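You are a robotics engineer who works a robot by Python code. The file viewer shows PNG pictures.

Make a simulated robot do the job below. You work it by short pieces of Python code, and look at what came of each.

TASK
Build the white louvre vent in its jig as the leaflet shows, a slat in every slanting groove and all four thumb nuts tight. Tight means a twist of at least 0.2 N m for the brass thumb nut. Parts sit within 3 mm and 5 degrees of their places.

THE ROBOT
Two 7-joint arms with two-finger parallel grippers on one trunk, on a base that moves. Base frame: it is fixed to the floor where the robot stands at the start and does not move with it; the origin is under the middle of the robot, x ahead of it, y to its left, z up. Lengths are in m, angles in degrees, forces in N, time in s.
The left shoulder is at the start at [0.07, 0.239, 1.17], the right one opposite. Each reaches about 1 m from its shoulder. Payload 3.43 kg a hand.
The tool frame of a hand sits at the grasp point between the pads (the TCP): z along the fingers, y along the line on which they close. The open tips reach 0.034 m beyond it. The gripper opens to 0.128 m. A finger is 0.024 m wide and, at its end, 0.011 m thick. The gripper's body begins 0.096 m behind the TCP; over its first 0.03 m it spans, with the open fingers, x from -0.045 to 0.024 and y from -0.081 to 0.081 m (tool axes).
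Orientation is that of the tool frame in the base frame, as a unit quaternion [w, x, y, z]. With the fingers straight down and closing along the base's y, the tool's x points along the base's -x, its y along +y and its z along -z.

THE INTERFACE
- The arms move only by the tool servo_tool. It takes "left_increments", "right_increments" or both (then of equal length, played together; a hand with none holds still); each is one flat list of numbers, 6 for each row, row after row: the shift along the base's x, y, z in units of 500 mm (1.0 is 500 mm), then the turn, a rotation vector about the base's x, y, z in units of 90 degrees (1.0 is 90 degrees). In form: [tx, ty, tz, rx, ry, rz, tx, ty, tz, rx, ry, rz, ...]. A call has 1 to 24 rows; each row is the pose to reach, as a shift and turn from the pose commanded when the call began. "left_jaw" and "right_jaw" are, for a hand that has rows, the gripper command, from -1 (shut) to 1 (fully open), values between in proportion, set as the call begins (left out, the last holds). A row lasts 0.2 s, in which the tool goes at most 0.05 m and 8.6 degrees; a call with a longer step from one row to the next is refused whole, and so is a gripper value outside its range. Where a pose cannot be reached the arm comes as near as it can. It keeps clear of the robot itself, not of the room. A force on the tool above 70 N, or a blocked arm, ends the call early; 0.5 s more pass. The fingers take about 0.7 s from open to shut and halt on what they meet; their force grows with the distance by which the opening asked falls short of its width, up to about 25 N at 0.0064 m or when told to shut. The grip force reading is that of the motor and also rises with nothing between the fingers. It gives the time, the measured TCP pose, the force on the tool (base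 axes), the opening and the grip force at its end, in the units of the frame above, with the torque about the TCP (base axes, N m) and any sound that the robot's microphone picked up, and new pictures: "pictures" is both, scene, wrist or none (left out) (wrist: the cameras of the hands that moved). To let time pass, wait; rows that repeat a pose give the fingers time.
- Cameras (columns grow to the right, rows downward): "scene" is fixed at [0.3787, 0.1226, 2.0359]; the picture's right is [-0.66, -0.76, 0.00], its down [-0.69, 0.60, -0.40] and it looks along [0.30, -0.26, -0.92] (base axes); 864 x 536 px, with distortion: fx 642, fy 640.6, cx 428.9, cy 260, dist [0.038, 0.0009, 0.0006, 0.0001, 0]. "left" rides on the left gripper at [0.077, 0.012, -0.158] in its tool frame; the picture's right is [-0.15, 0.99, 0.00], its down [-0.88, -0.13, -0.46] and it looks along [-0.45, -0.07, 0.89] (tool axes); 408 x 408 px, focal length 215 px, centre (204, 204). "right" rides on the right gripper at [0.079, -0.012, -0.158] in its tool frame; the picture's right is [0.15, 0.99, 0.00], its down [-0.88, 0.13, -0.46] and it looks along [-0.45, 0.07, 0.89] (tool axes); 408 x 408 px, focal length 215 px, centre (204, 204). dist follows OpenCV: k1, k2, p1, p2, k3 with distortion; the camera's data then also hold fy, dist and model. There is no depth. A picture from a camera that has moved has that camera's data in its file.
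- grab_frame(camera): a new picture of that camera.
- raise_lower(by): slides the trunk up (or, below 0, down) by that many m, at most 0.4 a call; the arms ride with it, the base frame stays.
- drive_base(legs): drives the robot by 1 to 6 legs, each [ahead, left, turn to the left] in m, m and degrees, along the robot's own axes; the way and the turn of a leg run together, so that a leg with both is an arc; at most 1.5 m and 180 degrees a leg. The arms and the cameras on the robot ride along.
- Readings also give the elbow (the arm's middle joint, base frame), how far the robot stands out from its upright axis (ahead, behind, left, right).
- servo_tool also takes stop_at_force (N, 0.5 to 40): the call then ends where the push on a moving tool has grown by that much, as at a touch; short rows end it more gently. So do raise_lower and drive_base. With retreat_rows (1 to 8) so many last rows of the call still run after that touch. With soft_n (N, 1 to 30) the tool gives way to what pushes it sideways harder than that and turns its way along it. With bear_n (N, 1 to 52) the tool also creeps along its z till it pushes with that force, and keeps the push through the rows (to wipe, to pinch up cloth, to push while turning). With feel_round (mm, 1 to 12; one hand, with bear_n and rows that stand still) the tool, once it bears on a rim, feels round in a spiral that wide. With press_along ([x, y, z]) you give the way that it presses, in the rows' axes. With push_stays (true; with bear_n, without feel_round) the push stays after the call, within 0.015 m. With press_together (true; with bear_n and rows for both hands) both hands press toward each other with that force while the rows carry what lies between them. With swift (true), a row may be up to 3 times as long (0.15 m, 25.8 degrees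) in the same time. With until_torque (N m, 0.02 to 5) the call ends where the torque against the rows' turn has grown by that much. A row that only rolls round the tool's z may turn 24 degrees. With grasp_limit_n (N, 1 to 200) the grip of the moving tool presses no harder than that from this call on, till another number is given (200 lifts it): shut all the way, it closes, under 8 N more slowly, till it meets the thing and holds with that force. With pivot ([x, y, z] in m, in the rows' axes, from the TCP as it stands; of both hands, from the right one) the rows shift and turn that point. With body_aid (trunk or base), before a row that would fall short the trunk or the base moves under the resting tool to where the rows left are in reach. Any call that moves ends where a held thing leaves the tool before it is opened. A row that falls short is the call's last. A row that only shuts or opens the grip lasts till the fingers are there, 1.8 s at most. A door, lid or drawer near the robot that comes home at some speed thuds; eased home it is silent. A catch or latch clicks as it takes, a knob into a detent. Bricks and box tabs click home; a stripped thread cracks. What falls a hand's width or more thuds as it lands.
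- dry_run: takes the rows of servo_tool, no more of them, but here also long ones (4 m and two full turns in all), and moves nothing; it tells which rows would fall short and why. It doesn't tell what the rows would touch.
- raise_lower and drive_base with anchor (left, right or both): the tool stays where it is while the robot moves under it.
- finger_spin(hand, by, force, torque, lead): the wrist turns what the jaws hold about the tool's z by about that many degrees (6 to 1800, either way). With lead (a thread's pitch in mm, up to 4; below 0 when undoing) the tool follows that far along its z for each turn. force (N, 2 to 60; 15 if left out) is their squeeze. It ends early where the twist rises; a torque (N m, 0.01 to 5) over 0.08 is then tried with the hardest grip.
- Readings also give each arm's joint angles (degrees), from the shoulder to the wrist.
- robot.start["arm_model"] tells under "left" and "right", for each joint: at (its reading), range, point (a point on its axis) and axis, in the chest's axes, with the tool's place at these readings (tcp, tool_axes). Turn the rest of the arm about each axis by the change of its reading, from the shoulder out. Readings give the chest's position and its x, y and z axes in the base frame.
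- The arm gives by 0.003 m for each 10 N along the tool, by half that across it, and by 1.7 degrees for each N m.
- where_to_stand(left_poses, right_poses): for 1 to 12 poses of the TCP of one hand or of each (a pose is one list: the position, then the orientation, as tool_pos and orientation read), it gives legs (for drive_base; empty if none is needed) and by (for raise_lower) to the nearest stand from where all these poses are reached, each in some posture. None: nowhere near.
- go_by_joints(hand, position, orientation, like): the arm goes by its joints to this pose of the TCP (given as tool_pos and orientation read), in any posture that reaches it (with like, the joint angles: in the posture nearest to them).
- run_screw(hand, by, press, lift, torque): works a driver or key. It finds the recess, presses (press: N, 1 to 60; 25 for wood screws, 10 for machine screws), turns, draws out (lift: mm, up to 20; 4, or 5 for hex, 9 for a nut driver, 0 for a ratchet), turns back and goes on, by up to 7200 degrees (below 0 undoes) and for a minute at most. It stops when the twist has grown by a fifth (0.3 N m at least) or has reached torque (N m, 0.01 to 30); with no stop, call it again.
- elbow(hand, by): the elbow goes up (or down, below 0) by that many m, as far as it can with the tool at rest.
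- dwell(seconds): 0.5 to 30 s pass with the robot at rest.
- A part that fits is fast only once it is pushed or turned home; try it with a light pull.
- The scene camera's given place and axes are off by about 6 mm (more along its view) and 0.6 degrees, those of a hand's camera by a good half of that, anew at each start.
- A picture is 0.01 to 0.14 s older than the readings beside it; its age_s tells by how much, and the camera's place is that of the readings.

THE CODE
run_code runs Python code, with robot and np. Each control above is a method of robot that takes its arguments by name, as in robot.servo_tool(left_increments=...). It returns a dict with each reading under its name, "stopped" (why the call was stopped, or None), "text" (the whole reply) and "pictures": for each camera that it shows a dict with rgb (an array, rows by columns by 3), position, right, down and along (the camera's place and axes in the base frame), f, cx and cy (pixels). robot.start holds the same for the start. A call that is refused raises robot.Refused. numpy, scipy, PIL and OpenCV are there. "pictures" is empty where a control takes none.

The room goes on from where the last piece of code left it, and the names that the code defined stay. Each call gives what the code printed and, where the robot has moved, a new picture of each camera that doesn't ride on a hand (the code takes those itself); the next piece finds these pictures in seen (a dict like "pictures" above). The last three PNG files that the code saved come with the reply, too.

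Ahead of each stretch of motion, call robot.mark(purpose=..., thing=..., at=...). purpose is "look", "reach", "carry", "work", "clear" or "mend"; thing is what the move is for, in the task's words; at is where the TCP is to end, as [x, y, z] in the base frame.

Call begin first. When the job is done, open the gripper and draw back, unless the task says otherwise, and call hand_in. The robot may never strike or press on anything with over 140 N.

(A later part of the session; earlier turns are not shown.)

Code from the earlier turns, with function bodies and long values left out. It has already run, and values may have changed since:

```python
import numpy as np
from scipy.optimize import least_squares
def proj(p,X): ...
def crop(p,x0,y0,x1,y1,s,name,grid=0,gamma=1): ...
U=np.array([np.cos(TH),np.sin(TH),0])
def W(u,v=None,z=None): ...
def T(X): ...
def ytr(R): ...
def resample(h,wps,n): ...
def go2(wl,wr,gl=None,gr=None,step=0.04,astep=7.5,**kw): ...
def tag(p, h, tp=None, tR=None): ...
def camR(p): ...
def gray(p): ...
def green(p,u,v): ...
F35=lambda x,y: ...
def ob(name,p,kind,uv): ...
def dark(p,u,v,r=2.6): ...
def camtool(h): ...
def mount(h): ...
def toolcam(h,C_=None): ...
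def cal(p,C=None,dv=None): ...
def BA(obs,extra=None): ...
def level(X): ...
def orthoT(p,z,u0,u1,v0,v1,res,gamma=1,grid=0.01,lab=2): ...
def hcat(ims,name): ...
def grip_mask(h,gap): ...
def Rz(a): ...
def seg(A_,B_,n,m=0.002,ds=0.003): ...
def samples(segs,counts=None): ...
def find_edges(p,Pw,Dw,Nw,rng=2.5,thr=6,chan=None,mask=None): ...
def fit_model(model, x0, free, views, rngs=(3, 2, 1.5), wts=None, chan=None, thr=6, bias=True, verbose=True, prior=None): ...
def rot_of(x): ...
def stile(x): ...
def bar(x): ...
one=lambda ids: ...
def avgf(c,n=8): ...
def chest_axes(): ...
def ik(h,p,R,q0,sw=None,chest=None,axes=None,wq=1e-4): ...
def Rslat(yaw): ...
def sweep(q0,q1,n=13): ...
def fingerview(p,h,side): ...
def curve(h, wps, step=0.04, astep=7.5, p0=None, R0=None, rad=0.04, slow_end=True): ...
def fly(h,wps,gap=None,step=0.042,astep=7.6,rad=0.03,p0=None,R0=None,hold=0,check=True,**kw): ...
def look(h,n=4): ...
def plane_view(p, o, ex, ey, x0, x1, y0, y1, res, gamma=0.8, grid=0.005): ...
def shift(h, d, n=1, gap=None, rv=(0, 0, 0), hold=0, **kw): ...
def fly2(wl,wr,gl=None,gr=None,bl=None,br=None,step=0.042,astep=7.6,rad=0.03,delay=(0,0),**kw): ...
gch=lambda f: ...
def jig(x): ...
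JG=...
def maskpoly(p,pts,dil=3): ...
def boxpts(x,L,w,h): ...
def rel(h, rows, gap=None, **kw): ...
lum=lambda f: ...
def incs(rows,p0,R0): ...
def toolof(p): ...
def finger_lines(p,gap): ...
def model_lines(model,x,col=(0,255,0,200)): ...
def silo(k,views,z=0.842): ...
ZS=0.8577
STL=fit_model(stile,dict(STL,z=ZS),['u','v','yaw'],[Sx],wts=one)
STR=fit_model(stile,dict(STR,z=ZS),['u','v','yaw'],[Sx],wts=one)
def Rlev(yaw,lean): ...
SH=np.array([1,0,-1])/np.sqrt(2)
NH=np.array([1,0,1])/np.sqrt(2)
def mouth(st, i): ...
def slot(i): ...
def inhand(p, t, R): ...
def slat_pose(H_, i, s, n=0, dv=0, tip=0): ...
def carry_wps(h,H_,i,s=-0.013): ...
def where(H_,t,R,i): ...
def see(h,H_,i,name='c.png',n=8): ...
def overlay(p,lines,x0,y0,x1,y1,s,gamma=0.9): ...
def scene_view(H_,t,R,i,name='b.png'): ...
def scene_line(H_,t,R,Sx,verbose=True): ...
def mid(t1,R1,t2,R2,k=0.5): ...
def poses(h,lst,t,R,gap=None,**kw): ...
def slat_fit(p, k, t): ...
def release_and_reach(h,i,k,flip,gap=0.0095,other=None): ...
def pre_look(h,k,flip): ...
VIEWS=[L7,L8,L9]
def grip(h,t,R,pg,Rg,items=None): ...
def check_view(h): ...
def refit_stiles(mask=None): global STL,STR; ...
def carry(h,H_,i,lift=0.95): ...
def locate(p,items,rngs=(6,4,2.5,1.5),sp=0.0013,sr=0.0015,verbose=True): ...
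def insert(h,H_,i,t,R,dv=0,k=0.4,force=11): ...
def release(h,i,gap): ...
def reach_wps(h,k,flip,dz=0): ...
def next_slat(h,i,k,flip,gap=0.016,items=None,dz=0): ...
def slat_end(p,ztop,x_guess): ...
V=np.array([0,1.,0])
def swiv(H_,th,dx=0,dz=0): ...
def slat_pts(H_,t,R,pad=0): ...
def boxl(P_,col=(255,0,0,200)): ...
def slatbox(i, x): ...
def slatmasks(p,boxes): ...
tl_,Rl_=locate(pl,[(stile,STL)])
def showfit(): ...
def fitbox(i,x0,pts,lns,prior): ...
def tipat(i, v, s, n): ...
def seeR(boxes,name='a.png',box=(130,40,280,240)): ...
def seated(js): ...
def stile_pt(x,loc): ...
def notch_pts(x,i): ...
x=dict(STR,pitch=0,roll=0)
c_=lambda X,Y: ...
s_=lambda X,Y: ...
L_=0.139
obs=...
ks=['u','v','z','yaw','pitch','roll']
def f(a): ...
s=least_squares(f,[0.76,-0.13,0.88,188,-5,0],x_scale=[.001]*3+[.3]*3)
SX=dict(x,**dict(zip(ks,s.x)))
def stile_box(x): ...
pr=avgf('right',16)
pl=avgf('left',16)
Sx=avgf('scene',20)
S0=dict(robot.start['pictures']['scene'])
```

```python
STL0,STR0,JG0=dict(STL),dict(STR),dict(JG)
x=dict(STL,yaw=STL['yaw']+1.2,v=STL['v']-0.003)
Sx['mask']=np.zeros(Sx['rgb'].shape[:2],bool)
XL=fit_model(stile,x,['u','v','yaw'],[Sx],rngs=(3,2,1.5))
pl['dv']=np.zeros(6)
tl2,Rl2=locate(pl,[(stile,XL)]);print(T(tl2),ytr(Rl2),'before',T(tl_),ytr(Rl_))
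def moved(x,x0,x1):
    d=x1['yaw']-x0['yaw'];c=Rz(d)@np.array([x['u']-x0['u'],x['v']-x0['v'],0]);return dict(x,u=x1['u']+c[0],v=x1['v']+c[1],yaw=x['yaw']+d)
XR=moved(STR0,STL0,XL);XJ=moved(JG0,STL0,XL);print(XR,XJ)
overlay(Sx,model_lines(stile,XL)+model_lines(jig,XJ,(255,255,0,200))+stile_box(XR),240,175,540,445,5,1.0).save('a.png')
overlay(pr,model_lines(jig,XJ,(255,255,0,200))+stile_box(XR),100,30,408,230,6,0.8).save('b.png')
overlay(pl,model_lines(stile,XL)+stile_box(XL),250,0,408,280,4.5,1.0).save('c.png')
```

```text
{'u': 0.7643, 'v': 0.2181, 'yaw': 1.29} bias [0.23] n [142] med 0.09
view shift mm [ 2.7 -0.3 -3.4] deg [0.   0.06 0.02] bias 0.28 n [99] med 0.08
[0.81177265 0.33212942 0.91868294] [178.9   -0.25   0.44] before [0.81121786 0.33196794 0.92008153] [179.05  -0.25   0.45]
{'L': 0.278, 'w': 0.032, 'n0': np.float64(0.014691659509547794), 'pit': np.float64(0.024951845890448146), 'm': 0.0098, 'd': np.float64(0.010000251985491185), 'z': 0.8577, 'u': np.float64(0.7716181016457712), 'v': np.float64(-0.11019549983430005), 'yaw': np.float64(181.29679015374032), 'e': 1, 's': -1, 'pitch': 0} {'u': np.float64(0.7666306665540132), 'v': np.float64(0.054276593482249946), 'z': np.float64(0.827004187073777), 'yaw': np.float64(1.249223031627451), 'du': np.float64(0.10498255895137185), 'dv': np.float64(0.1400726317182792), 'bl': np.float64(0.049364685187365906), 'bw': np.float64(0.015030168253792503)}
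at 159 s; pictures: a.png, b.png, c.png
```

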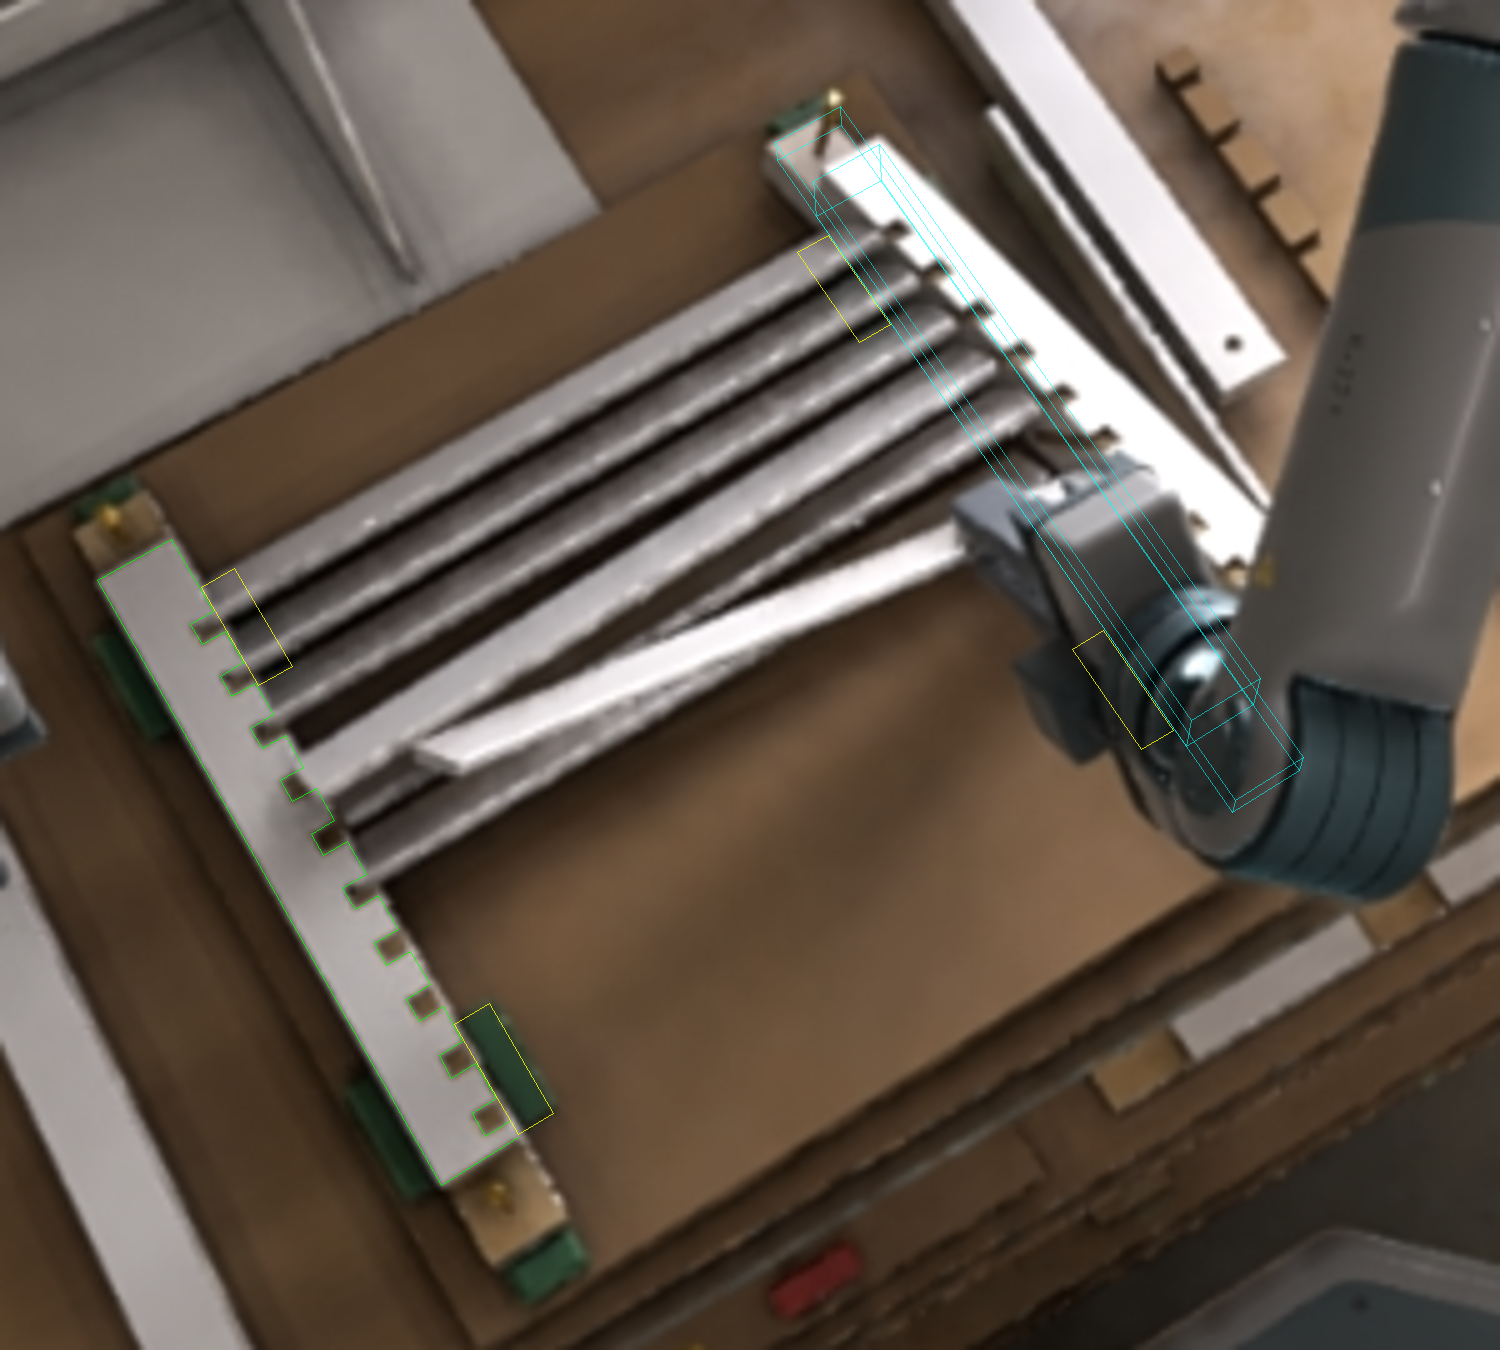

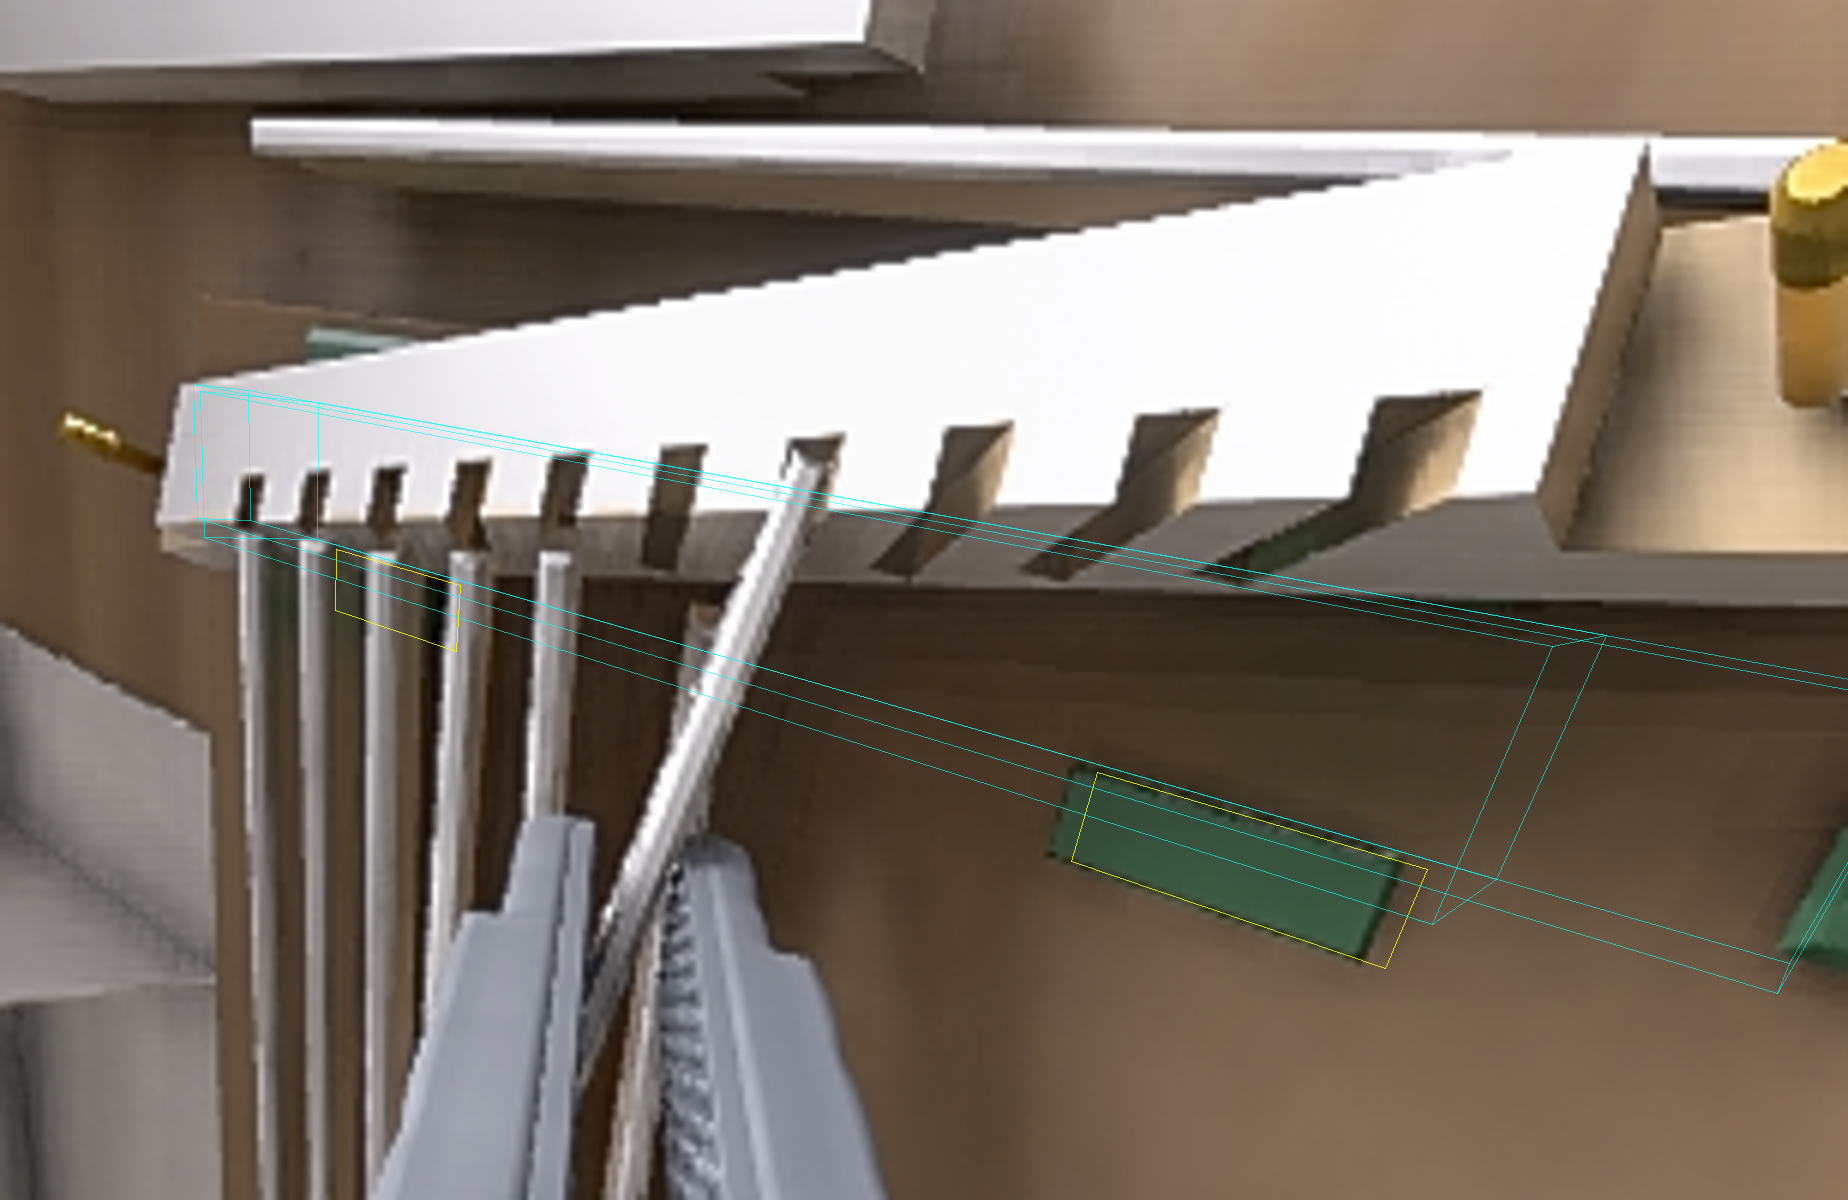

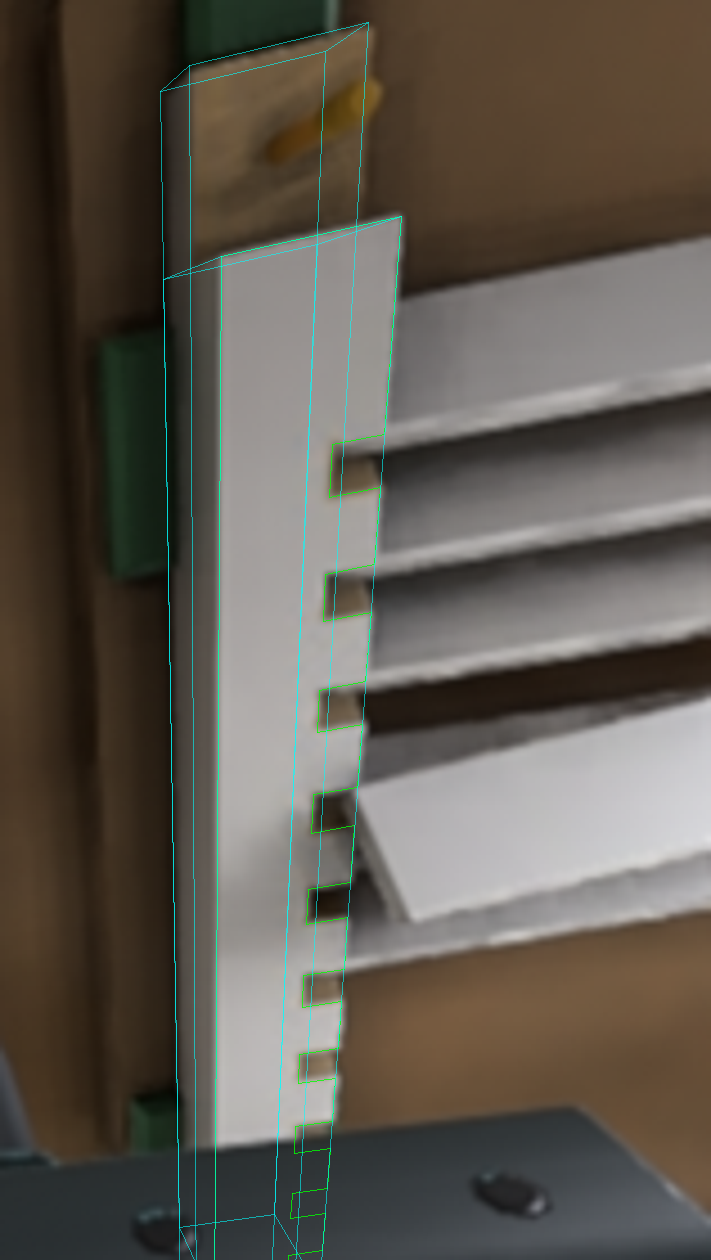

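```python
def setjig(XL,XR=None):
    global STL,STR,JG,SH,NH,V,U
    STL=dict(XL);STR=moved(STR0,STL0,XL) if XR is None else dict(XR);JG=moved(JG0,STL0,XL)
    yw=(STL['yaw']+STR['yaw']-180)/2;SH=Rz(yw)@np.array([1,0,-1])/2**.5;NH=Rz(yw)@np.array([1,0,1])/2**.5;V=Rz(yw)@np.array([0,1.,0]);U=Rz(yw)@np.array([1.,0,0])
setjig(XL)
# joint fit: stile pose + right camera offset, with the inner green block as anchor
def jpt(a,b,k,l): return np.array([JG['u'],JG['v'],JG['z']])+Rz(JG['yaw'])@[a*JG['du']+k*JG['bl']/2,b*JG['dv']+l*JG['bw']/2,0]
c6=lambda X,Y:(100+X/6-.5,30+Y/6-.5);s13=lambda X,Y:(385+X/13-.5,185+Y/13-.5)
anch=[(jpt(-1,-1,1,-1),c6(1074,764)),(jpt(-1,-1,-1,-1),c6(1403,860)),(jpt(-1,-1,-1,1),c6(1361,961)),(jpt(-1,-1,1,1),c6(1047,853))]
x=dict(STR,pitch=0,roll=0);obs=[]
for i,px in {9:[(1450,424),(1527,418),(1433,506),(1505,500)],8:[(1274,438),(1335,432),(1259,509),(1318,505)],7:[(1133,447),(1184,441),(1120,513),(1168,510)],0:[(618,481),(633,480),(614,518),(629,518)]}.items():
    for l,q in zip(notch_pts(x,i),px):obs.append((pr,l,c_(*q)))
obs+=[(pr,(-L_,0.016,0),c_(572,413)),(pr,(-L_,-0.016,0),c_(558,518)),(pr,(L_,0.016,0),c_(1647,236)),(pr,(L_,-0.016,0),c_(1568,495))]
so=[((-L_,0.016,0),s13(405,224)),((-L_,-0.016,0),s13(255,308)),((-0.171,-0.016,-0.016),s13(105,252))]+[(notch_pts(x,i)[:2].mean(0),s13(*q)) for i,q in enumerate([(465,455),(573,560),(680,668),(788,775),(897,883),(1008,993)])]
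def f(a):
    y=dict(x,**dict(zip(ks,a[:6])));q=cal(pr,None,a[6:])
    return np.r_[np.concatenate([proj(q,W(stile_pt(y,l)))[0]-uv for p,l,uv in obs])/0.6,np.concatenate([proj(cal(Sx),W(stile_pt(y,l)))[0]-uv for l,uv in so])/0.35,np.concatenate([proj(q,W(P_))[0]-uv for P_,uv in anch])/0.5,a[6:9]/0.002,a[9:]/0.003]
s=least_squares(f,[SX[k] for k in ks]+[0]*6,x_scale=[.001]*3+[.3]*3+[.001]*6);print(s.x.round(4),s.fun.round(1))
pr['dv']=s.x[6:].copy();SX=dict(x,**dict(zip(ks,s.x[:6])));tr_,Rr_=toolof(pr);print(T(tr_),ytr(Rr_))
def J(P_): # jig-local: along the stile from its seat's centre, inward from the seat's centre, height over the plate
    d=(np.array(P_)-[STR['u'],STR['v'],ZS-0.032]);return np.round(np.stack([d@U,d@V,d[...,2]],-1)*1000,1)
for nm,l in(('far end inner bottom',(-0.171,-0.016,-0.032)),('far end outer bottom',(-0.171,0.016,-0.032)),('near end inner bottom',(0.171,-0.016,-0.032)),('near end outer bottom',(0.171,0.016,-0.032)),('com',(0,0,-0.017))):print(nm,J(stile_pt(SX,l)))
for i in range(10):print(i,J(stile_pt(SX,notch_pts(x,i)[:2].mean(0))),J(mouth(STR,i)))
overlay(pr,model_lines(stile,SX)+model_lines(jig,JG,(255,255,0,200))+stile_box(SX),100,30,408,230,6,0.8).save('a.png')
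overlay(Sx,model_lines(stile,SX)+stile_box(SX),385,185,500,300,10,1.0).save('b.png')
```

```text
[  0.7729  -0.1333   0.8684 189.9614  -1.0708 -16.0009  -0.0031   0.0005   0.0005  -0.0004   0.0013   0.0003] [-1.2  1.3  0.2  1.5 -2.6 -1.7 -0.1  0.  -0.2  0.3  0.7  1.  -0.8 -1.6  0.3 -0.6  0.5  0.3  0.6  1.3  0.3 -2.2  1.1 -1.4 -0.2  0.3  0.8  0.3 -0.6 -0.4  0.3
 -0.5 -1.2  0.3 -1.4 -0.   0.3 -1.6 -0.4  1.5 -1.   0.7 -0.8  1.1  0.1 -1.5  1.2  0.8  0.6  0.9  0.5  0.6  0.5  0.8  0.5  1.2  0.4  1.3  1.7  1.  -0.2  0.6
  0.3 -0.3  2.4  0.7 -1.5  0.3  0.2 -0.1  0.4  0.1]
[ 0.70761902 -0.06736095  0.90930199] [89.83 44.06  0.53]
far end inner bottom [165.4  27.3  13.2]
far end outer bottom [170.   -3.1   4.4]
near end inner bottom [-172.4  -25.9   19.4]
near end outer bottom [-167.8  -56.3   10.6]
com [ -0.3 -18.5  26.3]
0 [96.2 -2.2 42.6] [97.6  6.  32. ]
1 [71.6 -6.1 43. ] [72.6  6.  32. ]
2 [ 47.  -10.   43.5] [47.7  6.  32. ]
3 [ 22.3 -13.9  43.9] [22.7  6.  32. ]
4 [ -2.3 -17.8  44.4] [-2.2  6.  32. ]
5 [-27.  -21.7  44.8] [-27.2   6.   32. ]
6 [-51.6 -25.5  45.3] [-52.1   6.   32. ]
7 [-76.3 -29.4  45.7] [-77.1   6.   32. ]
8 [-100.9  -33.3   46.1] [-102.    6.   32.]
9 [-125.5  -37.2   46.6] [-127.    6.   32.]
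at 159 s; pictures: a.png, b.png
```

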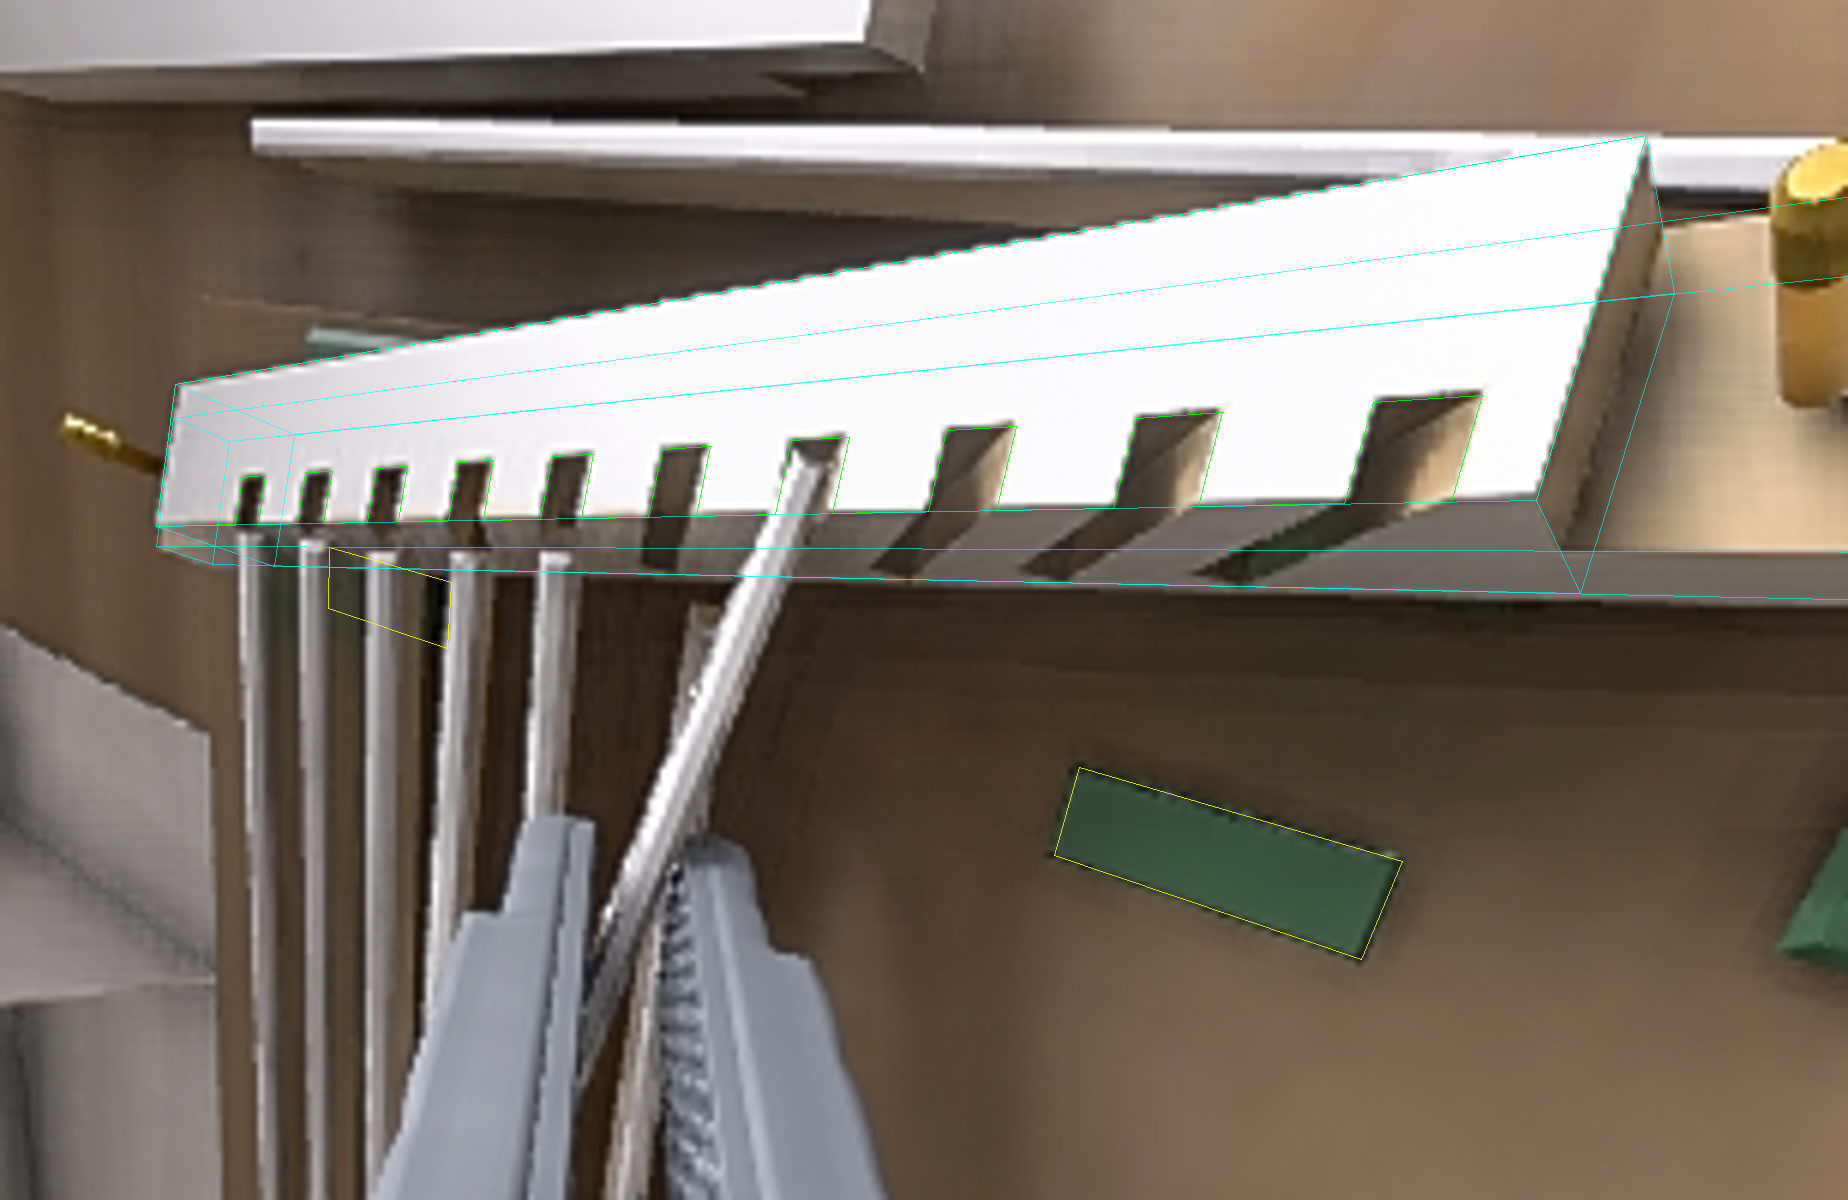

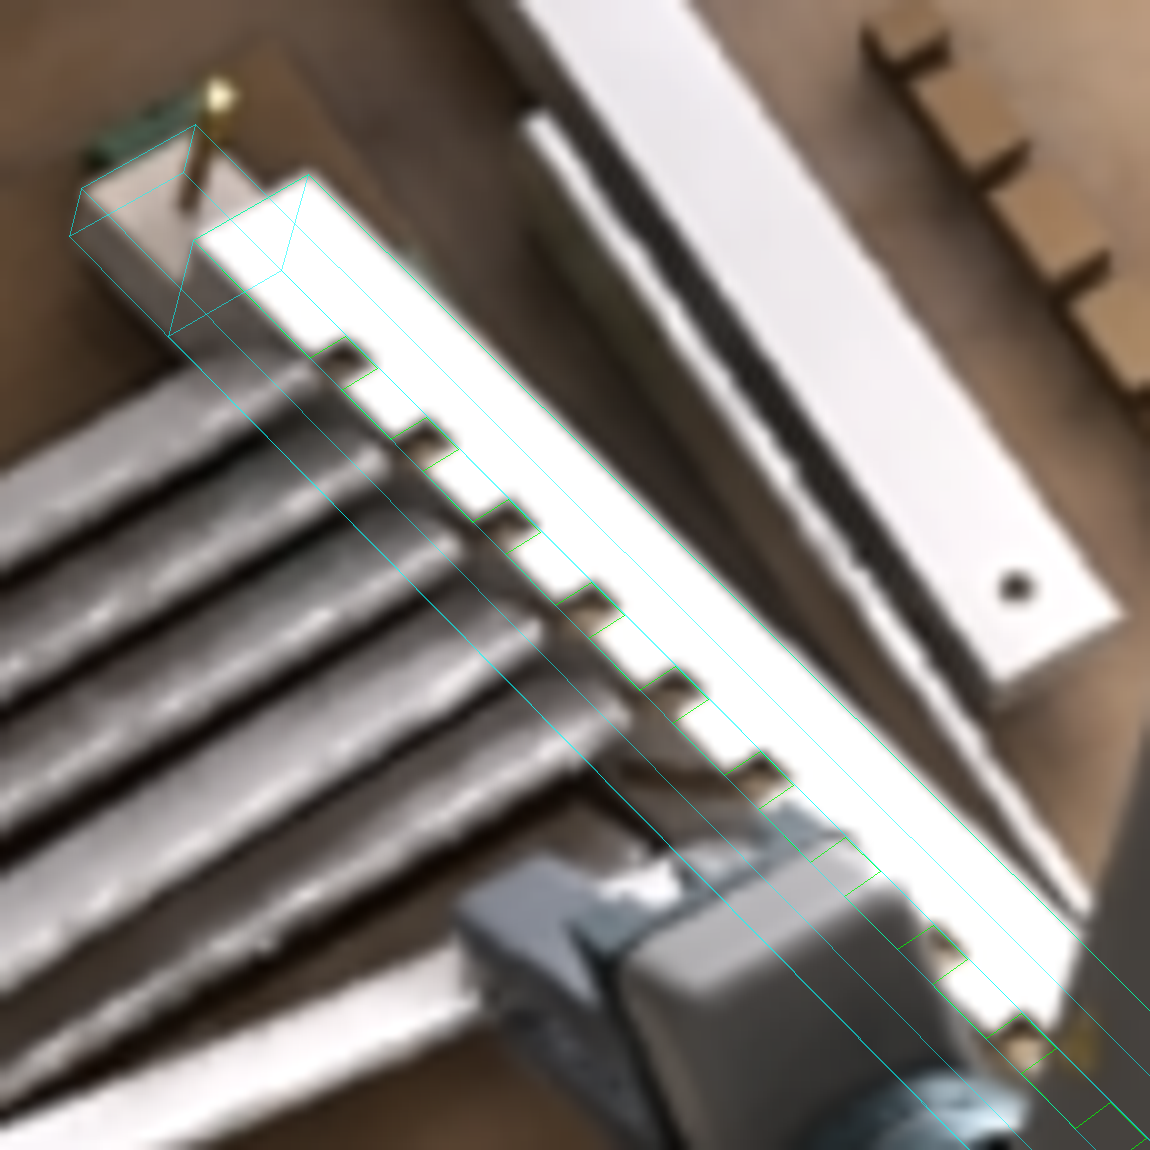

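```python
r13=lambda X,Y:(125+X/13-.5,95+Y/13-.5)
def fitbox(i,x0,pts,lns,prior,verbose=True):
    def f(x):
        P_=W(slatbox(i,x));r=[]
        for p,k,uv in pts:r+=list((proj(cal(p),P_[list(np.atleast_1d(k))].mean(0))[0]-uv)/0.5)
        for p,k,l,uv in lns:
            A_=P_[list(np.atleast_1d(k))].mean(0);B_=P_[list(np.atleast_1d(l))].mean(0)
            a,b=proj(cal(p),np.array([A_,A_+(B_-A_)*0.3]));d=(b-a)/np.linalg.norm(b-a);r.append((d[0]*(uv[1]-a[1])-d[1]*(uv[0]-a[0]))/0.5)
        return np.r_[r,[(x[k]-m)/s for k,m,s in prior]]
    s=least_squares(f,x0);print(i,s.x.round(1),s.fun.round(1),np.sqrt(np.diag(np.linalg.pinv(s.jac.T@s.jac))).round(1));
    P_=slatbox(i,s.x);a,b,_=slot(i)
    for k in range(8):
        if k%2==0:continue
        m=a if k<4 else b;d=(P_[k]+P_[k-1])/2-m
        if verbose:print('   ','AB'[k//4],['lead','trail'][k//2%2],'s %.1f n %.1f play %.1f | lower corner over plate %.1f'%(d@SH*1e3,d@NH*1e3,d@V*1e3*(1 if k<4 else -1),(P_[k][2]-ZS+0.032)*1e3))
    return s.x
XS={}
rc={0:((193,312),(243,313)),1:((326,322),(380,322)),2:((470,349),(535,349)),3:((650,349),(712,350)),4:((843,349),(915,350))}
sc={0:(412,478),1:(505,592),2:(603,703),3:(707,818),4:(818,930)}
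l10=lambda X,Y:(300+X/10-.5,85+Y/10-.5);s9=lambda X,Y:(250+X/9-.5,260+Y/9-.5)
ll={0:((340,160),(700,88)),1:((340,432),(700,352)),2:((340,682),(700,615))}
for i in(0,1,2):
    XS[i]=fitbox(i,[0,38,38,5,0,0.],[(pr,2,r13(*rc[i][0])),(Sx,2,s13(*sc[i]))],[(pl,7,3,l10(*q)) for q in ll[i]],[(4,0,0.4),(5,0,4),(2,39,2)])
XS[3]=fitbox(3,[-5,38,0,5,0,0.],[(pr,2,r13(*rc[3][0])),(Sx,2,s13(*sc[3])),(pl,4,l10(287,903)),(pl,6,l10(418,1200)),(Sx,6,s9(490,672))],[(pl,4,0,l10(700,792)),(pl,6,2,l10(700,1130))],[(5,0,10)])
XS[4]=fitbox(4,[-10,38,38,5,0,0.],[(pr,2,r13(*rc[4][0])),(Sx,2,s13(*sc[4]))],[(Sx,6,2,s9(560,690)),(Sx,6,2,s13(30,1400)),(pl,4,0,l10(320,788)),(pl,4,0,l10(700,728))],[(5,0,10)])
XS[5]=fitbox(5,[0,40,38,0,0,0.],[(pr,0,r13(1172,462))],[(pl,7,3,l10(270,1308)),(pl,7,3,l10(700,1238)),(Sx,7,3,s9(990,590))],[(4,0,0.4),(5,0,4),(2,39,2)])
XS[6]=fitbox(6,[-30,20,-30,10,50,0.],[(pr,2,r13(1395,130)),(pr,3,r13(1465,160)),(Sx,4,s9(648,575)),(Sx,6,s9(738,608)),(Sx,7,s9(742,630))],[(pr,2,6,r13(1030,1030)),(Sx,6,2,s13(600,1292)),(Sx,4,0,s13(600,1228))],[(5,0,15)])
cols=[(255,0,0,170),(0,120,255,200),(255,255,0,170)]
L=sum([boxl(slatbox(i,XS[i]),cols[i%3]) for i in XS],[])
overlay(pr,L,120,90,270,250,7,0.7).save('a.png');overlay(Sx,L,270,200,490,370,8,0.9).save('b.png');overlay(pl,L,300,70,408,260,6,0.9).save('c.png')
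```

```text
0 [-0.1 22.1 38.5  7.  -0.  -1.1] [-0.1 -0.5 -0.7  0.5  0.9 -0.9 -0.  -0.3 -0.3] [0.6 1.7 1.3 2.  0.4 3.2]
    A lead s 22.1 n 6.9 play 1.3 | lower corner over plate 19.1
    A trail s -10.8 n 6.3 play 3.1 | lower corner over plate 41.9
    B lead s 38.4 n 0.0 play 1.6 | lower corner over plate 2.7
    B trail s 5.5 n -0.6 play -0.2 | lower corner over plate 25.5
1 [-2.5 23.4 39.3  7.4  0.  -0.5] [ 0.3 -0.1 -0.6 -0.6  2.1 -2.3  0.  -0.1  0.1] [0.6 1.7 1.1 2.1 0.4 3.5]
    A lead s 23.3 n 7.4 play -1.1 | lower corner over plate 18.6
    A trail s -9.6 n 7.2 play 0.6 | lower corner over plate 41.8
    B lead s 39.0 n 0.1 play 4.0 | lower corner over plate 2.3
    B trail s 6.1 n -0.2 play 2.3 | lower corner over plate 25.4
2 [-4.5 21.5 38.9  8.6 -0.  -0.7] [ 0.1 -0.2 -0.5 -0.1  1.4 -1.5 -0.  -0.2 -0.1] [0.6 1.7 0.9 2.2 0.4 3.7]
    A lead s 21.3 n 8.6 play -3.0 | lower corner over plate 20.9
    A trail s -11.6 n 8.3 play -1.2 | lower corner over plate 43.9
    B lead s 38.5 n 0.2 play 6.0 | lower corner over plate 2.7
    B trail s 5.6 n -0.2 play 4.2 | lower corner over plate 25.8
3 [-5.2 23.1  1.5  9.9  5.3 -3. ] [ 0.8 -2.1  0.2 -1.6  0.1 -0.9 -2.1  0.2 -2.4 -1.3 -1.4 -0.8 -0.3] [0.4 1.7 0.4 1.2 1.1 1.9]
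    A lead s 23.4 n 10.0 play -3.7 | lower corner over plate 20.3
    A trail s -9.5 n 8.3 play -5.9 | lower corner over plate 42.4
    B lead s 2.0 n 5.4 play 6.8 | lower corner over plate 32.2
    B trail s -30.9 n 3.7 play 9.1 | lower corner over plate 54.2
4 [-13.2  20.6  44.   11.9  -1.8  -5.3] [ 0.5  0.4  0.4 -1.  -0.4  0.9  1.  -1.2 -0.5] [0.9 1.7 3.1 5.6 7.1 9.5]
    A lead s 19.8 n 12.4 play -11.3 | lower corner over plate 24.5
    A trail s -13.0 n 9.4 play -9.0 | lower corner over plate 45.5
    B lead s 42.9 n -1.2 play 14.9 | lower corner over plate -1.5
    B trail s 10.1 n -4.2 play 12.6 | lower corner over plate 19.6
5 [-0.4 38.4 37.3 -1.5 -0.   0.4] [-0.  -0.   0.3 -0.  -0.1 -0.   0.1 -0.9] [0.8 4.6 0.7 0.7 0.4 2. ]
    A lead s 38.4 n -1.5 play 0.8 | lower corner over plate 1.7
    A trail s 5.4 n -1.3 play 0.7 | lower corner over plate 25.2
    B lead s 37.3 n -0.0 play 1.6 | lower corner over plate 3.5
    B trail s 4.3 n 0.2 play 1.7 | lower corner over plate 27.0
6 [-35.1  21.9 -73.1  13.8 105.1   2.9] [-1.1 -0.4  1.1  0.5  1.1  0.6 -0.9 -1.2 -0.   0.5  0.1 -0.7  1.1  0.2] [0.4 3.3 2.4 1.2 1.7 1.5]
    A lead s 27.7 n 8.3 play -19.1 | lower corner over plate 16.5
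    A trail s -3.8 n 9.9 play -29.0 | lower corner over plate 39.9
    B lead s -59.4 n 91.9 play 45.7 | lower corner over plate 137.2
    B trail s -90.8 n 93.6 play 55.6 | lower corner over plate 160.6
at 159 s; pictures: a.png, b.png, c.png
```

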